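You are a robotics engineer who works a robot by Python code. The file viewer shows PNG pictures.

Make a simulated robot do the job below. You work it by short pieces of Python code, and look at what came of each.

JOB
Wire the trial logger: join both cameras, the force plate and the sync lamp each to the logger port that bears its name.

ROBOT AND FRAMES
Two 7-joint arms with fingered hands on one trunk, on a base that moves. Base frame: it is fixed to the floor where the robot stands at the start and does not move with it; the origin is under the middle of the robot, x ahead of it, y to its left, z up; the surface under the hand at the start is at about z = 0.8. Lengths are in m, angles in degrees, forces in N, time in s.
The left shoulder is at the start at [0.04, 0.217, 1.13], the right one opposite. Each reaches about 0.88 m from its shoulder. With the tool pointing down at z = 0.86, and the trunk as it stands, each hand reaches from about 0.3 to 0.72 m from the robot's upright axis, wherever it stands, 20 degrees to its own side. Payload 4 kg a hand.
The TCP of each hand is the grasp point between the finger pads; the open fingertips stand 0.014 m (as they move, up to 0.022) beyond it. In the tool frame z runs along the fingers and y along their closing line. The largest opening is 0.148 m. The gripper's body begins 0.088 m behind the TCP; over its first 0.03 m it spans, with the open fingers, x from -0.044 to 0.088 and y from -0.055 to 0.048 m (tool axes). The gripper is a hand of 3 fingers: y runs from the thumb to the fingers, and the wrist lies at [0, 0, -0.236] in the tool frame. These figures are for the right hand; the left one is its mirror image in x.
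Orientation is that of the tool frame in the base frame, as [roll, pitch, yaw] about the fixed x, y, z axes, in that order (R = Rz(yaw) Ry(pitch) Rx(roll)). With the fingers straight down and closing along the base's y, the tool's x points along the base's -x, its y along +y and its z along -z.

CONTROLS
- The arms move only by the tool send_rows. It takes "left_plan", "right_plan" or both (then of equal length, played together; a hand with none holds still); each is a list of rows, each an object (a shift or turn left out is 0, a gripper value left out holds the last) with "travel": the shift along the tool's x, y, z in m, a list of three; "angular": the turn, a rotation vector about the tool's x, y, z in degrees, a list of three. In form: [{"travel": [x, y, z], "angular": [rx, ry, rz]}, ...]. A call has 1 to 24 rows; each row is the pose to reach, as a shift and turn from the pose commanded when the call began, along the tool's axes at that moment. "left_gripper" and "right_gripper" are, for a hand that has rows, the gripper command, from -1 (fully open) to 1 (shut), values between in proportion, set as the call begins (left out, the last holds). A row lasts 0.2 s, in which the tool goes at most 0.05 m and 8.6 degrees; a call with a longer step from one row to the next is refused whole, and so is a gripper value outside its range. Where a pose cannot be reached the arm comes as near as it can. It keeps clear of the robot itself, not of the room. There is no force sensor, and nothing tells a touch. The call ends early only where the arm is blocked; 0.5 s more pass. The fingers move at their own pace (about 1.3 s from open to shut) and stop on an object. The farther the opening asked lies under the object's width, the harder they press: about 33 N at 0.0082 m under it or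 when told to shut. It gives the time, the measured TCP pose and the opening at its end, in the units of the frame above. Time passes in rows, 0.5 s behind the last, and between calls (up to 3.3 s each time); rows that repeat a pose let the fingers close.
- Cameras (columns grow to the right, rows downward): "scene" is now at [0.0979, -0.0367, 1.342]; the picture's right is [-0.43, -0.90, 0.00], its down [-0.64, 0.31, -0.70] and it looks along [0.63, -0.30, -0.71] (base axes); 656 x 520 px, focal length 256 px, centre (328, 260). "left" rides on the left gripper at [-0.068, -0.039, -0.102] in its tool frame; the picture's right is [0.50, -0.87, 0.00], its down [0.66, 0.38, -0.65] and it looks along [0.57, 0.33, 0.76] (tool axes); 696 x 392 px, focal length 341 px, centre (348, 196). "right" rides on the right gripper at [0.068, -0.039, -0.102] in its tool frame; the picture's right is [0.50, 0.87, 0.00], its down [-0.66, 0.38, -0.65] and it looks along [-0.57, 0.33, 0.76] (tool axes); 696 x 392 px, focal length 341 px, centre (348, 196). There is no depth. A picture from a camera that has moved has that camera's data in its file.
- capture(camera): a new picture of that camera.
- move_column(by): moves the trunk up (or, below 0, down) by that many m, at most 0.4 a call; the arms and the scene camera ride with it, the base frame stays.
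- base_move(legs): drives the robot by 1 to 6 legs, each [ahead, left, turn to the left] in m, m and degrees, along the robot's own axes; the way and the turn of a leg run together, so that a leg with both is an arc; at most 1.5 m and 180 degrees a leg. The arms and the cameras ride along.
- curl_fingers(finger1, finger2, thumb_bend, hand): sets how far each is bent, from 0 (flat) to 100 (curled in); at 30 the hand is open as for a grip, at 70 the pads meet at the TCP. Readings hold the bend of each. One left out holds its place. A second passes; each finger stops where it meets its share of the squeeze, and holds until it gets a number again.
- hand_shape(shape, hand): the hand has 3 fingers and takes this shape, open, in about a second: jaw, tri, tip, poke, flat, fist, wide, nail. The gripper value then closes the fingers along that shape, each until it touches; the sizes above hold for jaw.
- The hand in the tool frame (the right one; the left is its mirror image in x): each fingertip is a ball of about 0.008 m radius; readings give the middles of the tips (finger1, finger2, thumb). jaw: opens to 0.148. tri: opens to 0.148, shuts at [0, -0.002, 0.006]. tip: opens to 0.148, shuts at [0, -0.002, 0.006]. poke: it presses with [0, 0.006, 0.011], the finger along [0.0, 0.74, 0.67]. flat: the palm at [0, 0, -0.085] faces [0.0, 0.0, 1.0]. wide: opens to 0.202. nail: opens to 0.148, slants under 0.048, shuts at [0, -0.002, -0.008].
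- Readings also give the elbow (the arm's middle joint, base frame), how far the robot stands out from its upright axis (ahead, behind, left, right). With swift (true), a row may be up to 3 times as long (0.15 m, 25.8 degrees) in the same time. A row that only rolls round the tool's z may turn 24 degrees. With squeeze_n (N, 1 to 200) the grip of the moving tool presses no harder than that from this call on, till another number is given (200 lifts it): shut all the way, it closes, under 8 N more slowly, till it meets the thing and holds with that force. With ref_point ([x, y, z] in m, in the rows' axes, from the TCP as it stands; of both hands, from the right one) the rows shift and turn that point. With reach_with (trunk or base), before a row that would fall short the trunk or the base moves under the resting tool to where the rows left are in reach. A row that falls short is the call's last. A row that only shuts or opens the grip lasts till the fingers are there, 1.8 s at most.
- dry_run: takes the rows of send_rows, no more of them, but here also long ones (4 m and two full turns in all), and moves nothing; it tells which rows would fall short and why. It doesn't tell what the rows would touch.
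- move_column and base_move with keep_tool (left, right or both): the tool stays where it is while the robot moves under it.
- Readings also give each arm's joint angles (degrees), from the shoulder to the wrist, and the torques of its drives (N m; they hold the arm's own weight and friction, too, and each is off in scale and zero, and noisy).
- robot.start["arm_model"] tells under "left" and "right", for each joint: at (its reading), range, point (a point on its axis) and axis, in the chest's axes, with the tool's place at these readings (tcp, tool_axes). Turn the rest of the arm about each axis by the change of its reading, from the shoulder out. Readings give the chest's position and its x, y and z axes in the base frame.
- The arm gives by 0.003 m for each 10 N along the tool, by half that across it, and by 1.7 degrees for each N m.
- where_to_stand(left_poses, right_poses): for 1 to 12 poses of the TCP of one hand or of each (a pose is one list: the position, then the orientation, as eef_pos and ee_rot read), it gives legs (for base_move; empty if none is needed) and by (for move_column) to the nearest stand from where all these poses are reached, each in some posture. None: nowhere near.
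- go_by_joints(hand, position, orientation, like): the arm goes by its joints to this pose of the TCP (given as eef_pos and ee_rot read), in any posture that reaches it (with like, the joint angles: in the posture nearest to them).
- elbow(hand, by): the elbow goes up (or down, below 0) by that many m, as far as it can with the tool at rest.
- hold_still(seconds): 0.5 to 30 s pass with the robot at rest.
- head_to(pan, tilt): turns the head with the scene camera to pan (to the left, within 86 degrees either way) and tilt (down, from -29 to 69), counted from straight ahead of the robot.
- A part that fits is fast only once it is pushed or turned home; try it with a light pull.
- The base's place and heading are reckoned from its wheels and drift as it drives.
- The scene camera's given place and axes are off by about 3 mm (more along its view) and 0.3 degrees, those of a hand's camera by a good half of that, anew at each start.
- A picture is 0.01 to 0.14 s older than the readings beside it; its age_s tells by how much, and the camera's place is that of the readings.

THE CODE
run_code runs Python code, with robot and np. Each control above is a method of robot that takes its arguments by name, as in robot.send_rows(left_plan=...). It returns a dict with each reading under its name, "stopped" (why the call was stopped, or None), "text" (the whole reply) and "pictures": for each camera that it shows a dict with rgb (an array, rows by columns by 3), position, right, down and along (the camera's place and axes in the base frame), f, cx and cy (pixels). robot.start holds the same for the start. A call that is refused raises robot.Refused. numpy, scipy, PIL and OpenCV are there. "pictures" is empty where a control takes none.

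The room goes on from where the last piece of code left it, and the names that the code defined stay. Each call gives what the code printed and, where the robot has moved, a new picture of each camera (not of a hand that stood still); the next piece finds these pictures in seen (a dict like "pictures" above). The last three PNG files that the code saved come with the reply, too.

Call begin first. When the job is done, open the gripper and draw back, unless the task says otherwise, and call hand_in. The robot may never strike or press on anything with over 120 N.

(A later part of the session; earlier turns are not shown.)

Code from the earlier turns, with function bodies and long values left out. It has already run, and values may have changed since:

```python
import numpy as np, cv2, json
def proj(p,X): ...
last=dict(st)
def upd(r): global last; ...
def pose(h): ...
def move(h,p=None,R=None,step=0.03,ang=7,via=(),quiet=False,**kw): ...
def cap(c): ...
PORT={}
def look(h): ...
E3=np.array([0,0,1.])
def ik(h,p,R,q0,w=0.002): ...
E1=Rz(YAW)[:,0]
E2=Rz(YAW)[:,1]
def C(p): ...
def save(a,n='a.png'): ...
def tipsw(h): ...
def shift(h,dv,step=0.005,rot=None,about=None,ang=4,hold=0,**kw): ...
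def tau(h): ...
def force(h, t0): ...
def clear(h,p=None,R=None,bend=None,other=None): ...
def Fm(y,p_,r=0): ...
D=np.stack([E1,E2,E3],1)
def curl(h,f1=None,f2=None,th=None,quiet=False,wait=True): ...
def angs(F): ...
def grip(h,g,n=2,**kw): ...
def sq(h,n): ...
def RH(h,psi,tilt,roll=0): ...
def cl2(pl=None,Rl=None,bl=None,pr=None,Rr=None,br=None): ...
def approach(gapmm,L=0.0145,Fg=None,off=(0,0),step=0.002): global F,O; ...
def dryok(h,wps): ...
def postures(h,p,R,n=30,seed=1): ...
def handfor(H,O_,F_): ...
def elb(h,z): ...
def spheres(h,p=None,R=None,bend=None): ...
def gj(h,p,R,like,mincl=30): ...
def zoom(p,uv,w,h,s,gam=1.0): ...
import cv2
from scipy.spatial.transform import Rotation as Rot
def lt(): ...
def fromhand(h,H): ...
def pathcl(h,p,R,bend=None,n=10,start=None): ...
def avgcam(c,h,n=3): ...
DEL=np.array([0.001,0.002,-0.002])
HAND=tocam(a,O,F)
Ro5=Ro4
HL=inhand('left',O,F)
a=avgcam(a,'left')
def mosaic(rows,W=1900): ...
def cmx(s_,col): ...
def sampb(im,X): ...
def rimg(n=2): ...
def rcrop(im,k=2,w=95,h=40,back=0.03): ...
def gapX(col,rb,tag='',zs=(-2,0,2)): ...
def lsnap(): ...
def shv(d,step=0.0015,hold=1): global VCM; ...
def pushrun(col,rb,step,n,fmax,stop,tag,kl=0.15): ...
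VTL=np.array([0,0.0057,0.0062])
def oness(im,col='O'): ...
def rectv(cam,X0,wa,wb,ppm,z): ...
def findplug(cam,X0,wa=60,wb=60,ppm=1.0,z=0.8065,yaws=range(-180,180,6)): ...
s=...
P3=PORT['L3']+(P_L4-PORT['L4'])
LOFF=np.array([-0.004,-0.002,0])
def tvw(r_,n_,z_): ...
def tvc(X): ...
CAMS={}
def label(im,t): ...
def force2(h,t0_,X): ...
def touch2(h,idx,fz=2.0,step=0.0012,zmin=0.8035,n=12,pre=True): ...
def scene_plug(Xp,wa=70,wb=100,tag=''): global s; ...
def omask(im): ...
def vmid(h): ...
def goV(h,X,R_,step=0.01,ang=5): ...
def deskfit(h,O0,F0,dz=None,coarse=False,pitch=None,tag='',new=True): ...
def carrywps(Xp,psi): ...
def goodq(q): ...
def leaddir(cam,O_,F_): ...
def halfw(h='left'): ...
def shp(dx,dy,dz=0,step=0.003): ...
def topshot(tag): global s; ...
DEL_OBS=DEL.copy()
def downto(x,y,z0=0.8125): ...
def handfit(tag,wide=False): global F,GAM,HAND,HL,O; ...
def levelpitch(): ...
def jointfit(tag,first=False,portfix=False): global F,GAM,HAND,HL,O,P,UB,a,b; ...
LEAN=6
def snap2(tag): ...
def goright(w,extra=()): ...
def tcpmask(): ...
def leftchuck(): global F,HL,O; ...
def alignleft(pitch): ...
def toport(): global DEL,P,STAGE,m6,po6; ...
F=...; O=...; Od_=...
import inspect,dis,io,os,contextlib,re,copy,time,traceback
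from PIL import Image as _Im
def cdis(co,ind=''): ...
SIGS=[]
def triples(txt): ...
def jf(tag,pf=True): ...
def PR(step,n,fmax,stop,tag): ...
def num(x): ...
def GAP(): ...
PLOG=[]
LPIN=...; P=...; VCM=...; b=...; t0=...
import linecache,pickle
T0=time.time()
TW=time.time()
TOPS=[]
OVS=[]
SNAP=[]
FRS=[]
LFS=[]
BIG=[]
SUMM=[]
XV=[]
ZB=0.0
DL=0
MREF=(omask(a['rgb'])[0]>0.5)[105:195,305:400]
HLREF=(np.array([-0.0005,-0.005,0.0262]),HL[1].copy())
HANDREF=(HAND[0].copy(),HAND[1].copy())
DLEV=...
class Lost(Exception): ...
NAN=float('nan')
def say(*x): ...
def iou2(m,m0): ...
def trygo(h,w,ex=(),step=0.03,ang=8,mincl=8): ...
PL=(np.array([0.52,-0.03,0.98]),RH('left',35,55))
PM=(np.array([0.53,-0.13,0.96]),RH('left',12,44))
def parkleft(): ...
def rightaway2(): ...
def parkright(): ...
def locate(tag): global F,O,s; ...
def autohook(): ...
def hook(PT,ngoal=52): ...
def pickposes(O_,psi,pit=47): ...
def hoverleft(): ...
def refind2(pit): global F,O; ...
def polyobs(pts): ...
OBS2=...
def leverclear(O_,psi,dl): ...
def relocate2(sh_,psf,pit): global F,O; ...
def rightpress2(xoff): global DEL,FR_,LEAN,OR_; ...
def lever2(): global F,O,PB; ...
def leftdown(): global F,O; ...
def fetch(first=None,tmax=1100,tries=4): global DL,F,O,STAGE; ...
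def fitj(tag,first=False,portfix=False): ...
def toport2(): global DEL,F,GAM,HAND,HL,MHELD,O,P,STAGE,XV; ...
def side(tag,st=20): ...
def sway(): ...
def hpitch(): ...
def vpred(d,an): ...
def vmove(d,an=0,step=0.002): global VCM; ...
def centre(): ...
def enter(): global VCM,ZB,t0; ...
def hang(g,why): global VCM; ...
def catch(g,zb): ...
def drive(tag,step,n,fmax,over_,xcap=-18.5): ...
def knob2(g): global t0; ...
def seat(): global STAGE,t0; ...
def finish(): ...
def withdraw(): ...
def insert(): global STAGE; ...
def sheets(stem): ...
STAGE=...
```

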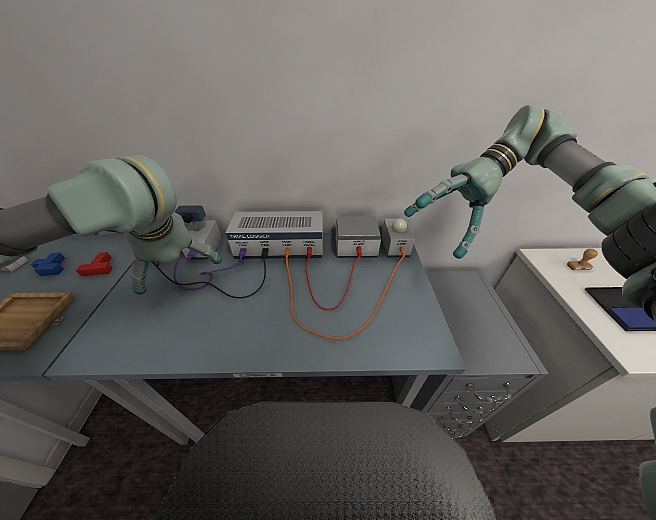

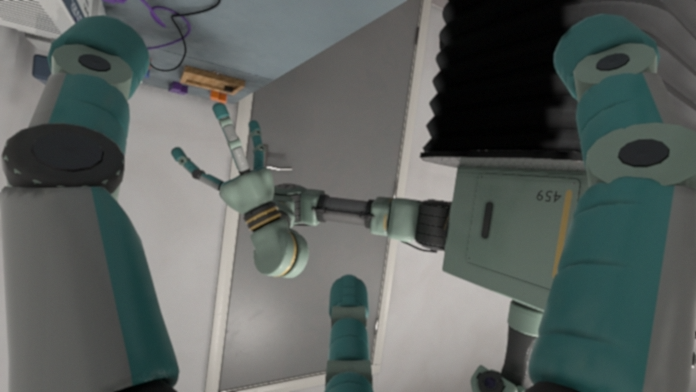

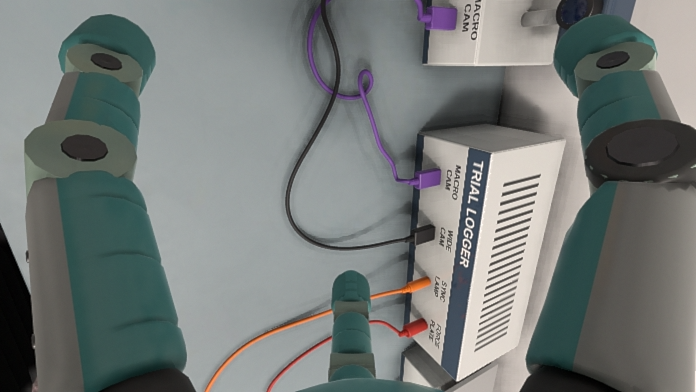

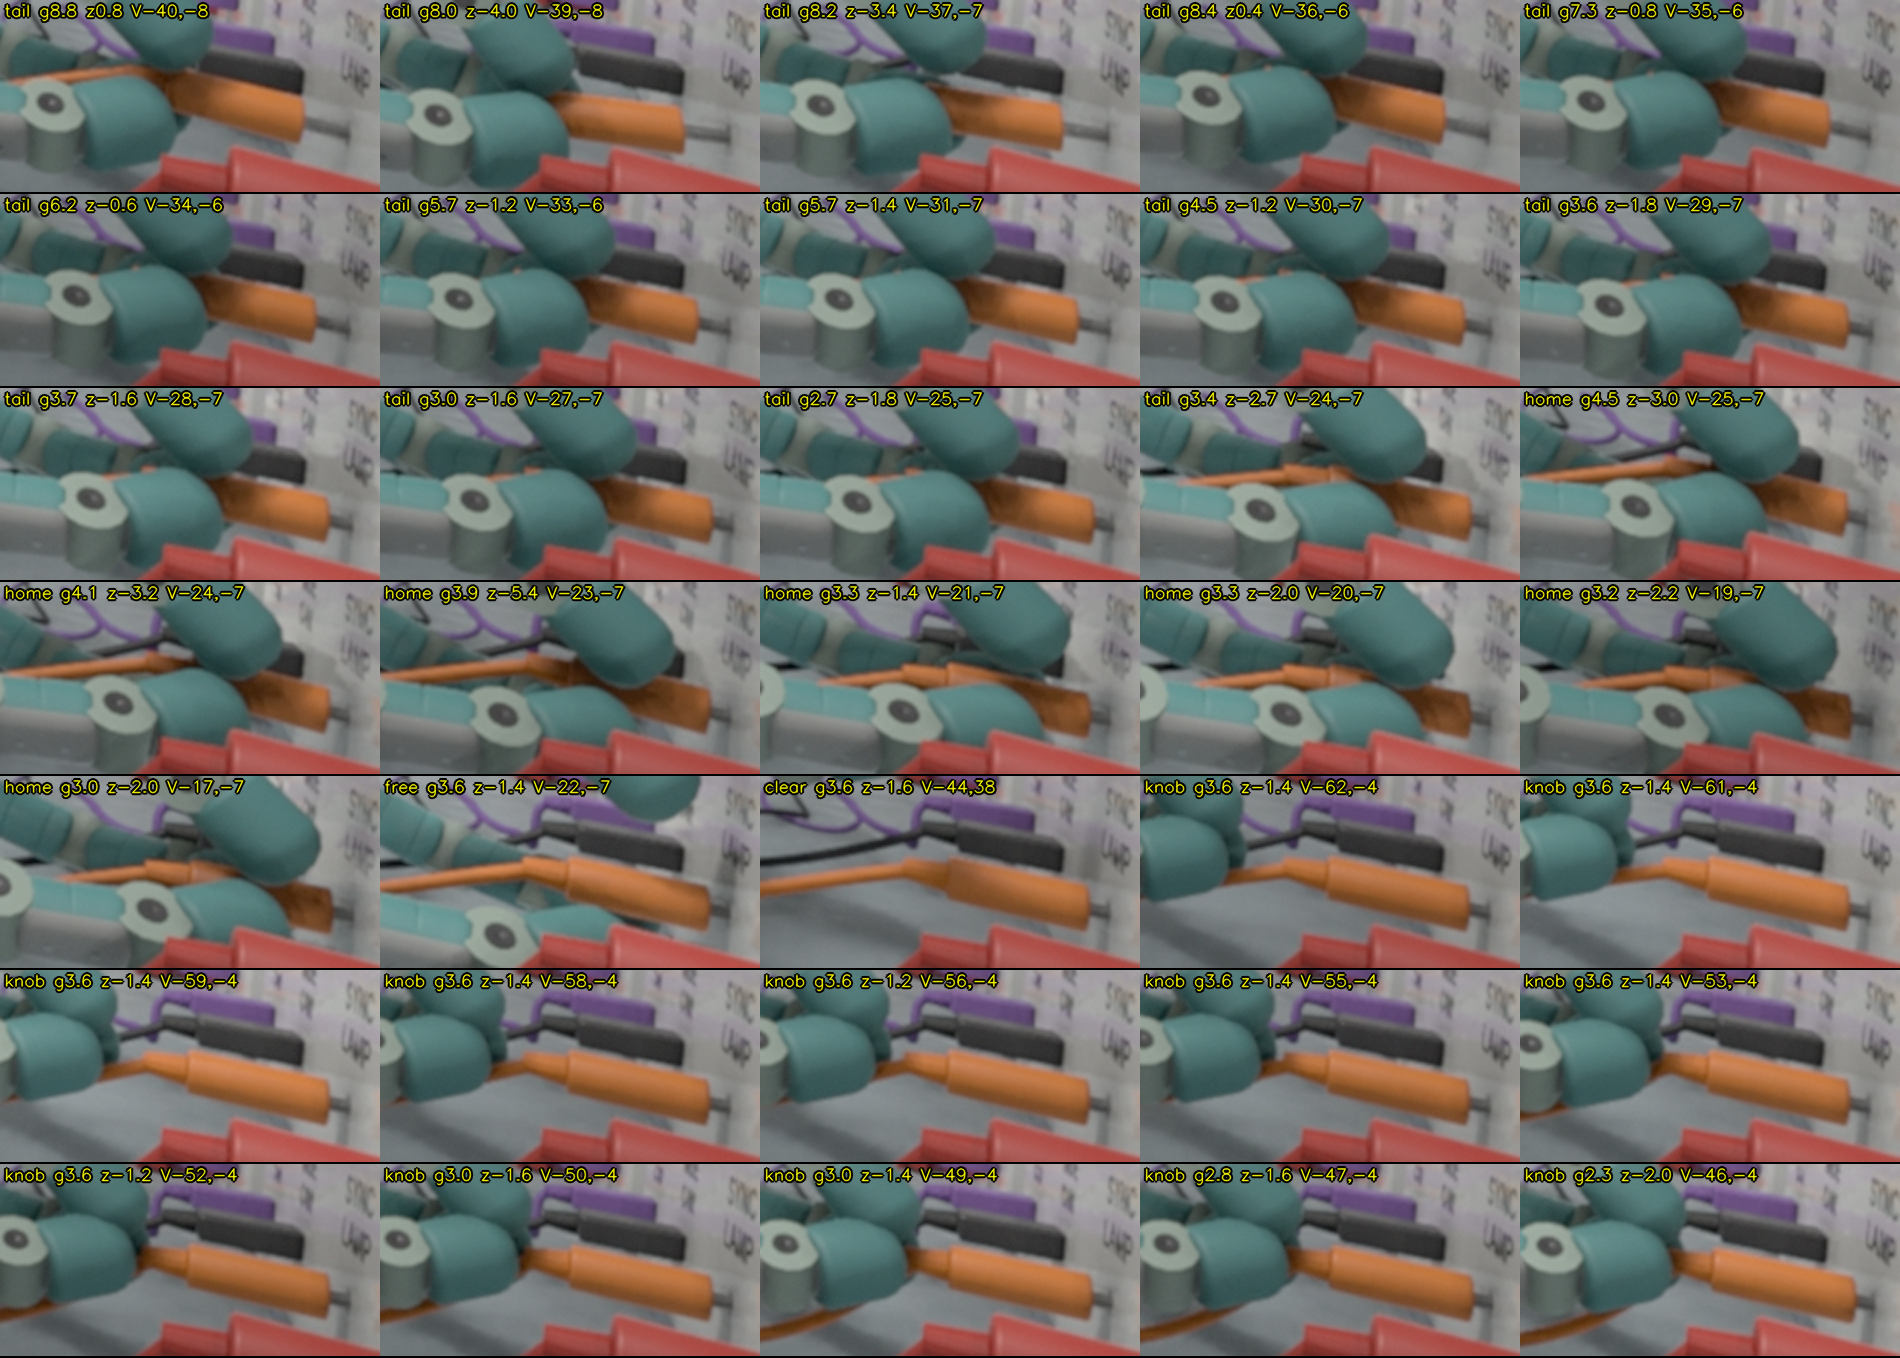

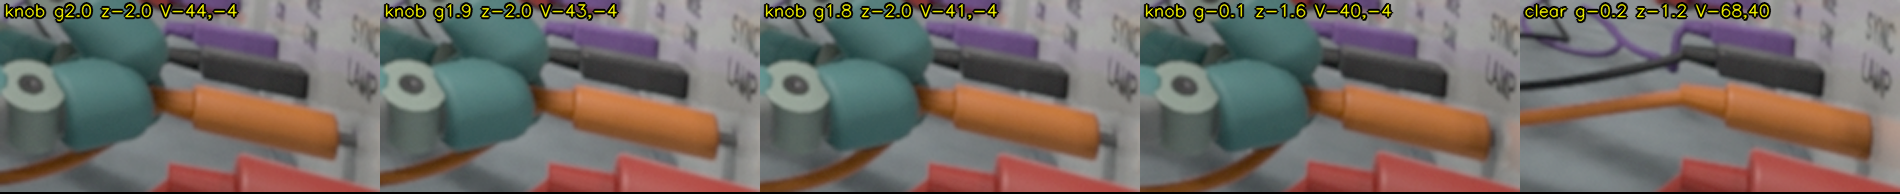

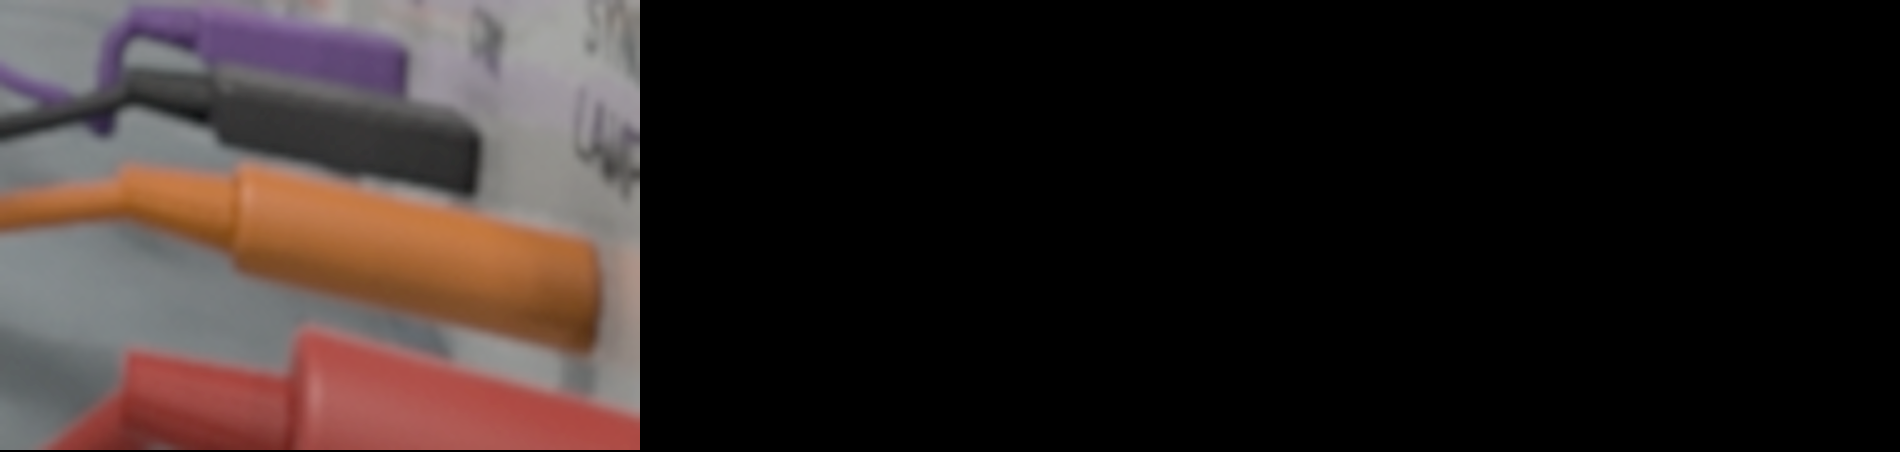

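```python
TW=time.time();SUMM=[];CHK=[];CHKF=[]
CT={'left':(np.array([-0.068,-0.039,-0.102]),np.array([[0.5,-0.866,0],[0.657,0.38,-0.651],[0.564,0.326,0.759]]).T),
    'right':(np.array([0.068,-0.039,-0.102]),np.array([[0.5,0.866,0],[-0.657,0.38,-0.651],[-0.564,0.326,0.759]]).T)}
PN=['WC','MC','L1','L2','L3','L4','FP','SL']
PLG=np.array([PORT[n]-E1*t for n in PN for t in np.arange(0,0.061,0.012)])
def viewposes(h,X,mincl):
    c0,M=CT[h];v=M@np.array([0,(62-196)/341.2,1.]);v/=np.linalg.norm(v);R0_=pose(h)[1];out=[]
    for be in(0,-20,20,-38,38):
        d=-E1*0.13+E3*np.cos(np.radians(be))+E2*np.sin(np.radians(be));d/=np.linalg.norm(d)
        ax=np.cross(v,-d);base=Rot.from_rotvec(ax/np.linalg.norm(ax)*np.arccos(np.clip(v@-d,-1,1))).as_matrix()
        for ro in range(0,360,15):
            R_=Rot.from_rotvec(d*np.radians(ro)).as_matrix()@base;an=np.degrees(np.linalg.norm(Rot.from_matrix(R_@R0_.T).as_rotvec()))
            if an>125: continue
            for L in(0.18,0.205,0.23,0.26):
                p_=X+d*L-R_@c0;S=spheres(h,p_,R_);W=p_-R_[:,2]*0.236
                if ((S[:,:3]-X)@E1+S[:,3]).max()>0.045 or (W-X)@E1>-0.05 or W[2]<0.98: continue
                if min(clear(h,p_,R_).values())<mincl or (np.linalg.norm(S[:,None,:3]-PLG[None],axis=2)-S[:,None,3]).min()<0.008+mincl*1e-3: continue
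                q,e,m=ik(h,p_,R_,np.array(last[h+'_joint angles'],float))
                if e<0.03 and m>4: out.append((an*0.5+(L-0.18)*900,p_,R_,be,L))
                break
    return sorted(out,key=lambda t:t[0])
def inspect_port(h,n):
    X=PORT[n]-(DEL_OBS if h=='right' else 0);cl_=22 if h=='right' else 18
    for sc_,p_,R_,be,L in viewposes(h,X,cl_)[:6]:
        p0,R0_=pose(h);back=-E1*0.05+E3*0.03
        if trygo(h,([(p0+back,R0_)] if (p0-X)@E1>-0.11 else [])+[(p_+back,R_),(p_,R_)],step=0.018,ang=6,mincl=cl_-3):
            c=avgcam(C(look(h)),h,2);CHK.append(label(zoom(c,proj(c,X-E1*0.016),62,55,5,gam=0.8),n));CHKF.append(label(c['rgb'],n));say(n,h,'seen from',be,L);return True
    say(n,h,'no view');return False
with open('notes/logC.txt','w',buffering=1) as LOGF:
    with contextlib.redirect_stdout(LOGF):
        for h_,ns_ in(('right',('SL','FP','L4')),('left',('L3','L2','L1','MC','WC'))):
            try:
                home_=pose(h_);curl(h_,66,66,66,quiet=True)
                for n_ in ns_:
                    try: inspect_port(h_,n_)
                    except Exception: say('error',n_,traceback.format_exc()[-400:])
                p0_,R0_=pose(h_);w0_=(p0_-E1*0.08+E3*0.04,R0_)
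                ends_=[(np.array([0.44,-0.60,1.02]),home_[1]),home_] if h_=='right' else [(np.array([0.44,0.16,1.03]),R0_),(np.array([0.46,0.12,1.0]),home_[1]),home_]
                if not any(trygo(h_,[w0_,e_],step=0.025,ang=6,mincl=12) for e_ in ends_): trygo(h_,[w0_],step=0.02,mincl=12)
                c_=clear(h_,bend=(30,30,30));say(h_,'parked',np.round(pose(h_)[0],3),c_)
                if min(c_.values())>10: grip(h_,-1,n=7)
            except Exception: say('error',h_,traceback.format_exc()[-500:])
upd(robot.hold_still(seconds=3))
s=avgcam(cap('scene'),'scene',3)
try: save(mosaic([CHKF[k:k+3] for k in range(0,len(CHKF),3)]),'C_full.png')
except Exception: pass
save(zoom(s,(275,265),185,95,5,gam=0.85),'C_scene.png')
if CHK: save(mosaic([CHK[k:k+3] for k in range(0,len(CHK),3)]),'C_ports.png')
print('\n'.join(SUMM)); print(last['left_bend'], last['right_bend'], 'wall', round(time.time()-TW))
```

```text
## SL right seen from -38 0.18 [17 s]
## FP right seen from -38 0.18 [32 s]
## L4 right seen from -38 0.18 [48 s]
## right parked [ 0.436 -0.603  1.018] {'desk': 160, 'bulb': 175, 'other': 403} [57 s]
## L3 left seen from 38 0.18 [81 s]
## L2 left seen from 38 0.18 [97 s]
## L1 left seen from 38 0.18 [113 s]
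## MC left seen from 0 0.18 [131 s]
## WC left seen from -20 0.18 [147 s]
## left parked [0.439 0.16  1.029] {'desk': 165, 'WChead': 223, 'other': 570} [153 s]
[30.0, 30.0, 30.0] [30.0, 30.0, 30.0] wall 168
at 4843 s; pictures: scene, right, left, C_full.png, C_scene.png, C_ports.png
```

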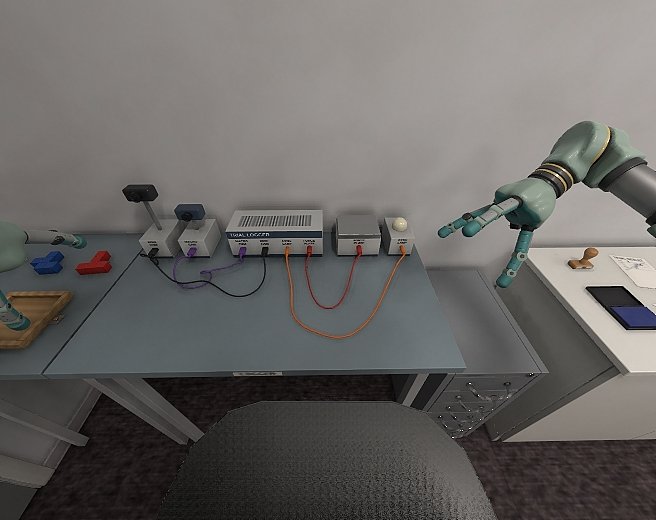

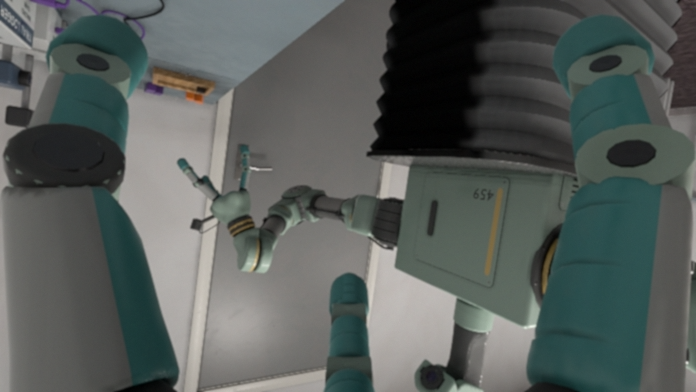

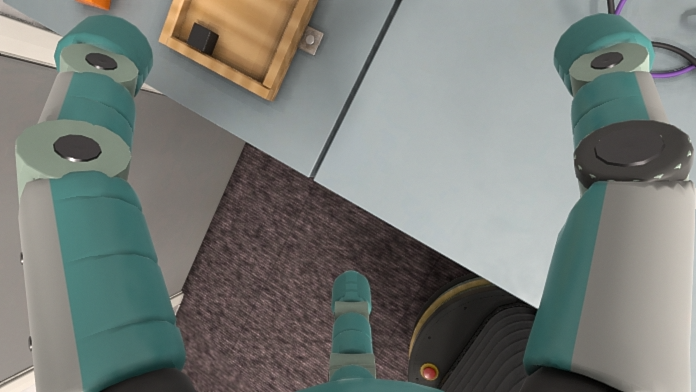

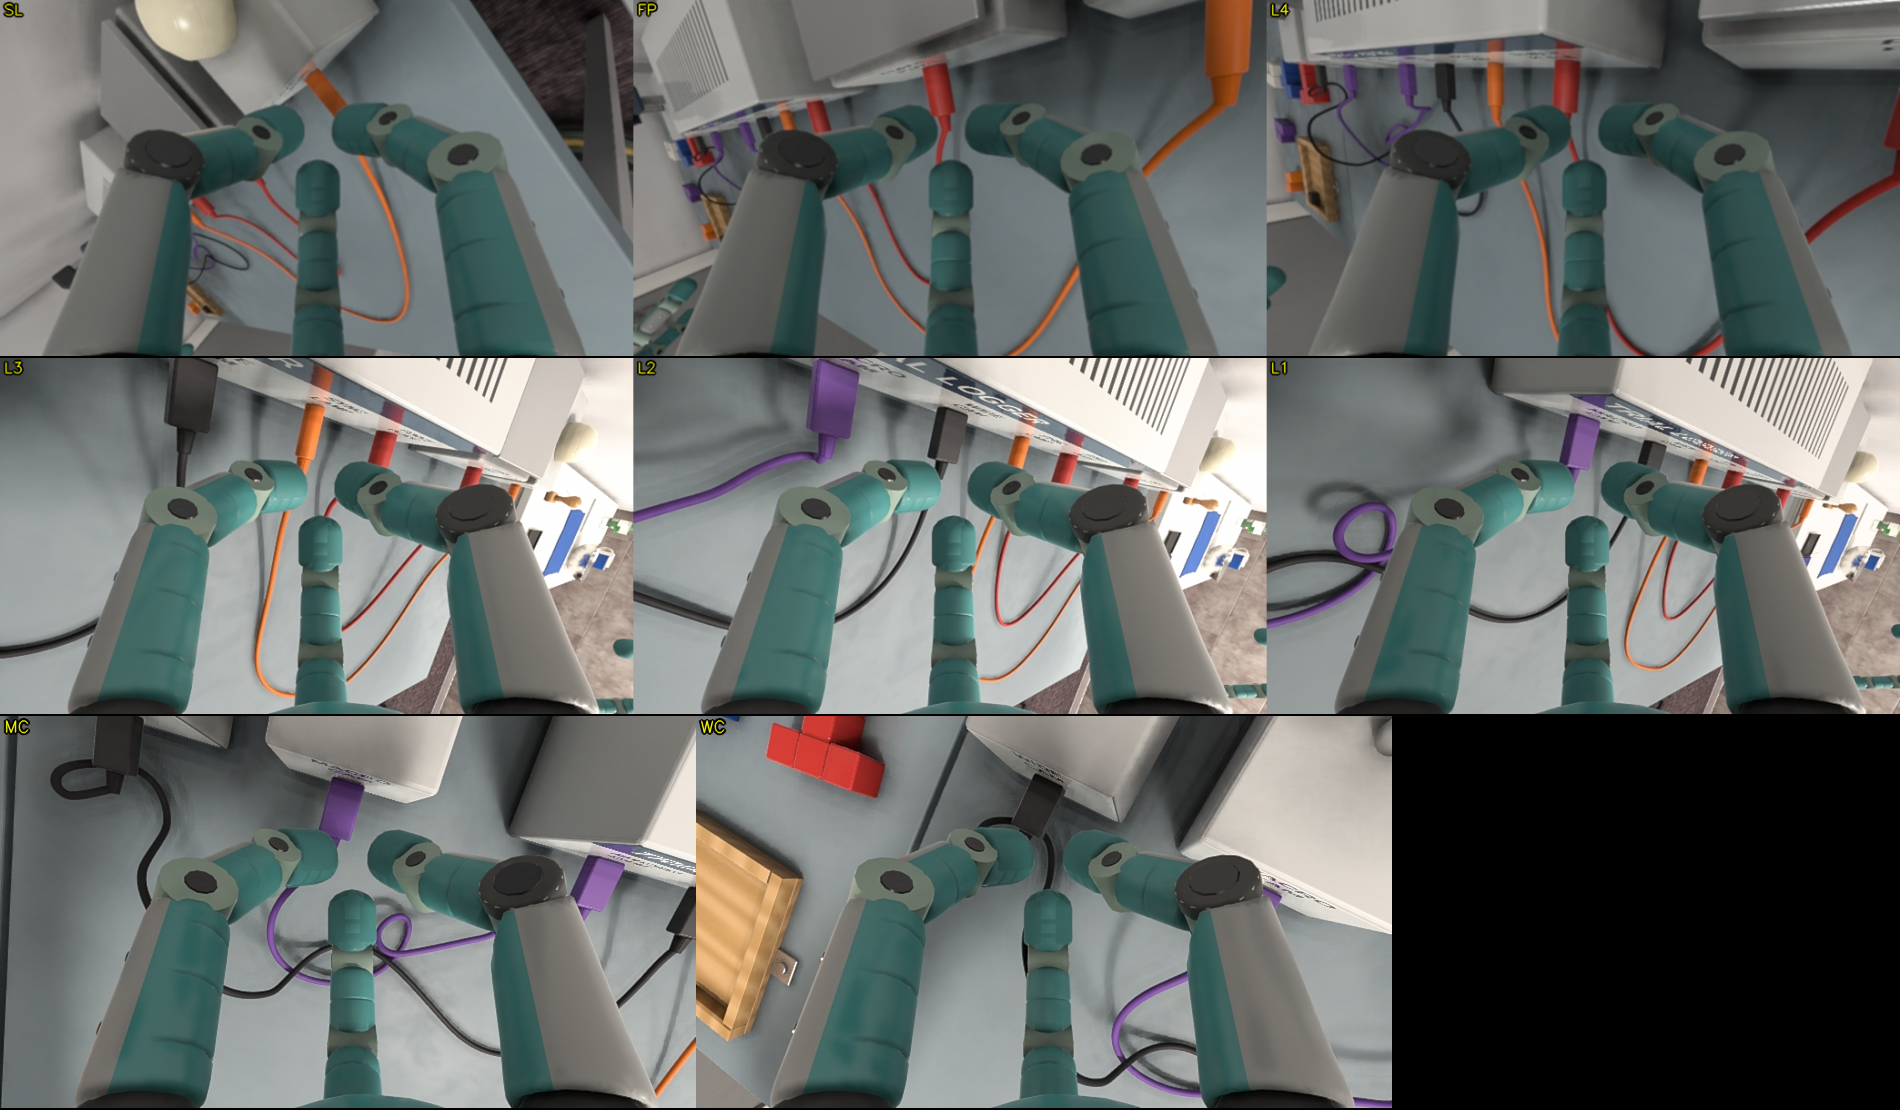

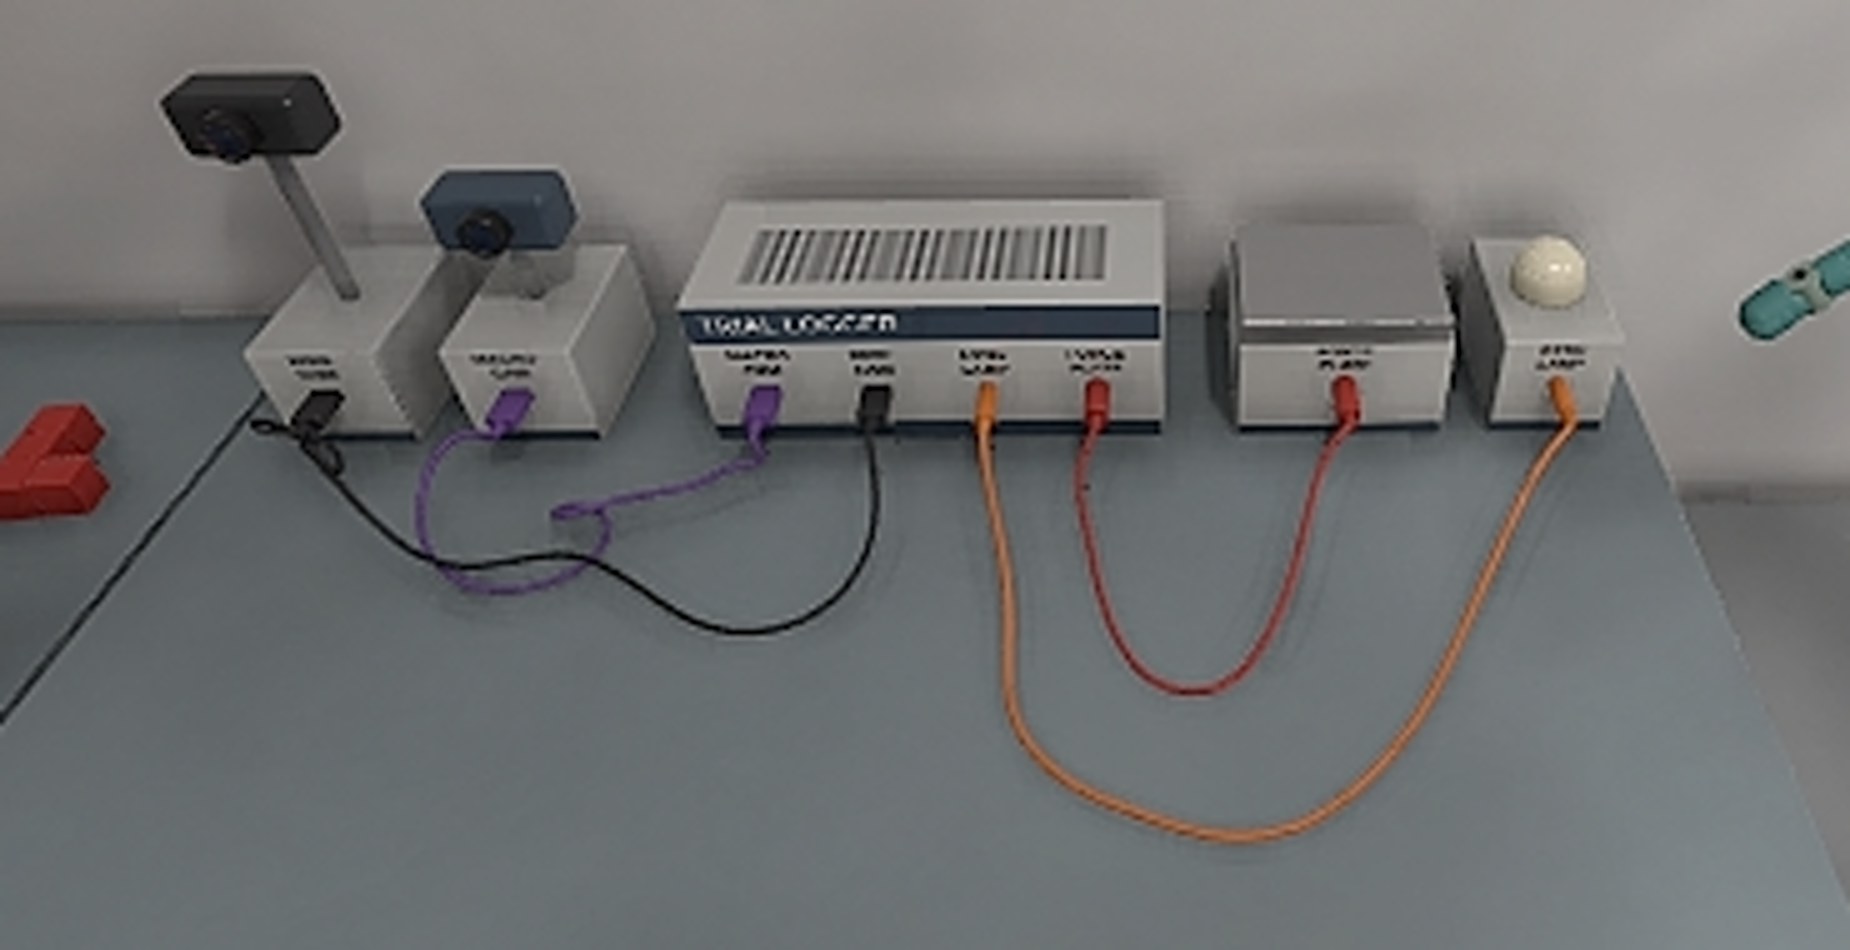

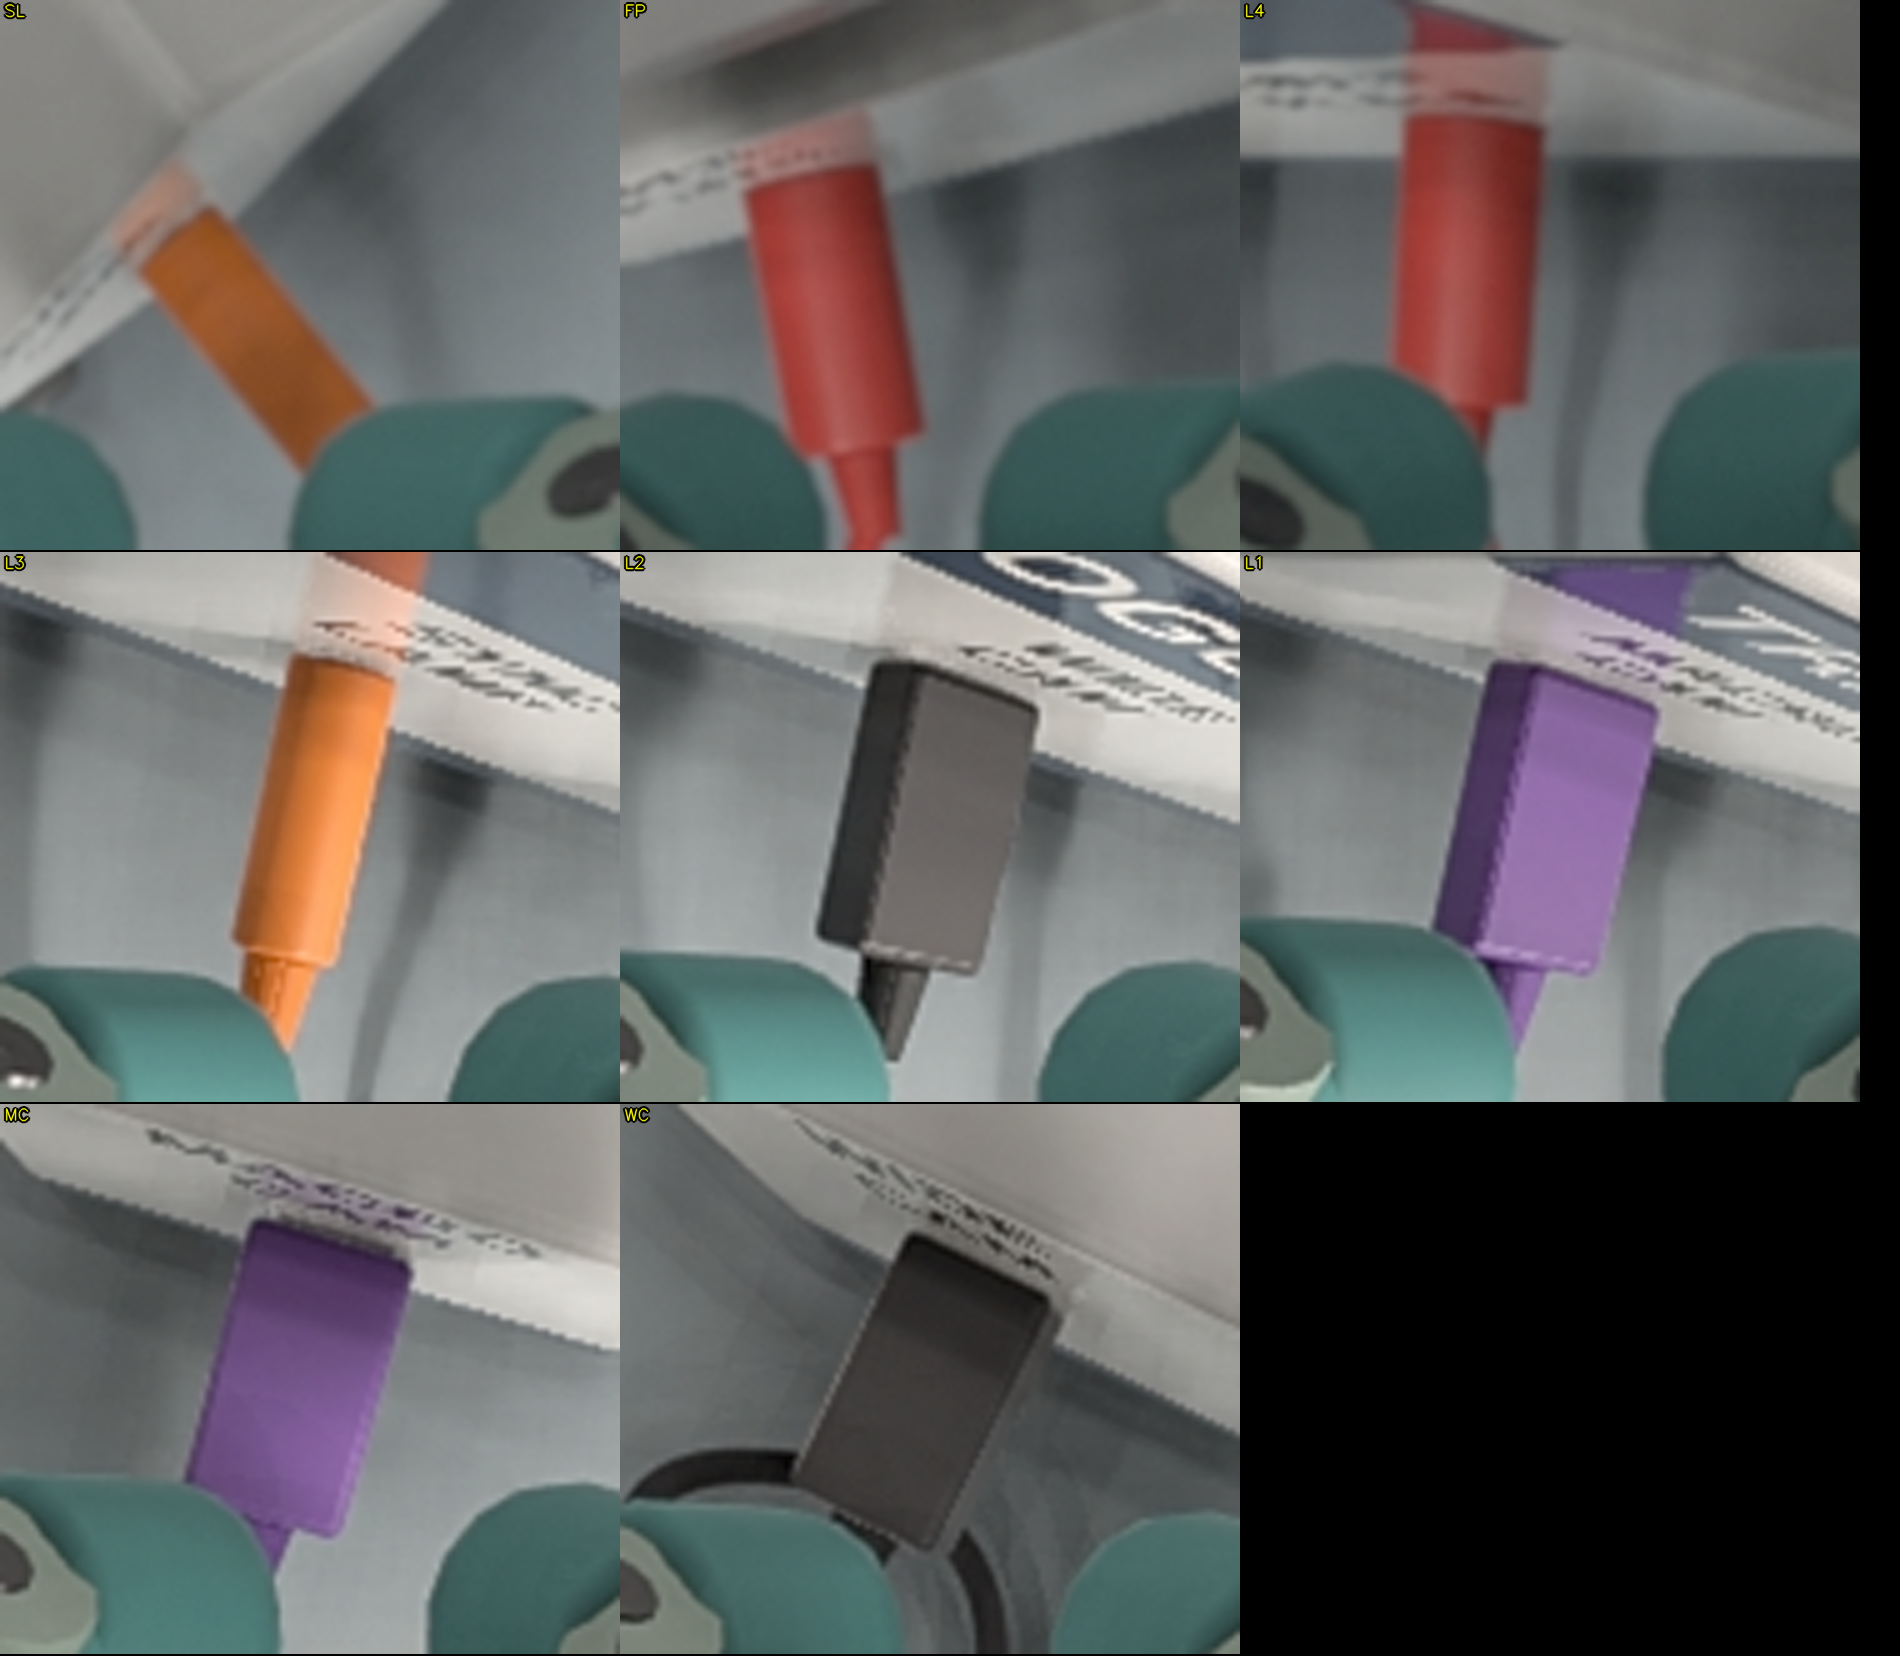

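View /workdir/runs/start0/notes/p395.txt

```text
     1	ims=[]
     2	sq('left',7);rep()
     3	curl('left',None,None,60,quiet=True);rep()
     4	upd(robot.hold_still(seconds=2));rep()
     5	save(np.hstack(ims),'b.png')
     6	relook();D3(80,80,ctr=P-E1*0.020-E3*0.005)
```

View /workdir/runs/start0/notes/p402.txt

```text
     1	portfit2([(450,90,(1,-1)),(535,57,(1,1)),(632,242,(-1,1)),(1709,438,(1,1)),(1703,541,(-1,1)),(1652,569,(-1,-1))],
     2	 [(505,100,(-.3,W,H_)),(625,315,(-.3,-W,H_)),(400,135,(-.3,W,-H_)),(242,425,(-27.7,W,-H_)),(1642,398,(-.3,W,H_)),(1632,520,(-.3,-W,H_)),(1585,568,(-.3,-W,-H_)),(1265,368,(-27.7,-W,H_)),(1295,232,(-27.7,W,H_)),(1205,412,(-27.7,-W,-H_)),(1085,258,(-38,0,0),0.5)])
```

View /workdir/runs/start0/notes/p408.txt

```text
     1	shift('left',-E1*0.012,step=0.003);i1=frk()
     2	shift('left',-E1*0.025+E3*0.02-E2*0.005,step=0.008);shift('left',E3*0.04,step=0.015);i2=frk()
     3	save(np.hstack([i1,i2]))
     4	PMC=P.copy()
     5	vp=viewplan('left',P-0.002*E1,E3*0.75+0.66*E2,0.13,bend=(71,71,71),n=6000)
```

View /workdir/runs/start0/notes/p412.txt

```text
     1	X0=np.array([0.60,0.0,0.0])
     2	def dk(r,t,z): return X0-E2*r*1e-3-E1*t*1e-3+np.array([0,0,z])
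     3	Rh_=RH('left',-65,58)
     4	def vp_(X): return X-Rh_@np.array([0,0.005,0.006])
     5	curl('left',69.3,69.3,60)
     6	wps=[(vp_(dk(-82,25,0.88)),Rh_),(vp_(dk(-82,25,0.815)),Rh_),(vp_(dk(-50,60,0.8095)),Rh_),(vp_(dk(-5,150,0.8095)),Rh_)]
     7	print(pathcl('left',wps),dq('left',wps),follow('left',np.array(last['left_joint angles']),*pose('left'),wps))
     8	if dryok('left',wps):
     9	    move('left',*wps[1],via=wps[:1],step=0.015);print(last['left_elbow'],tipsw('left'))
```

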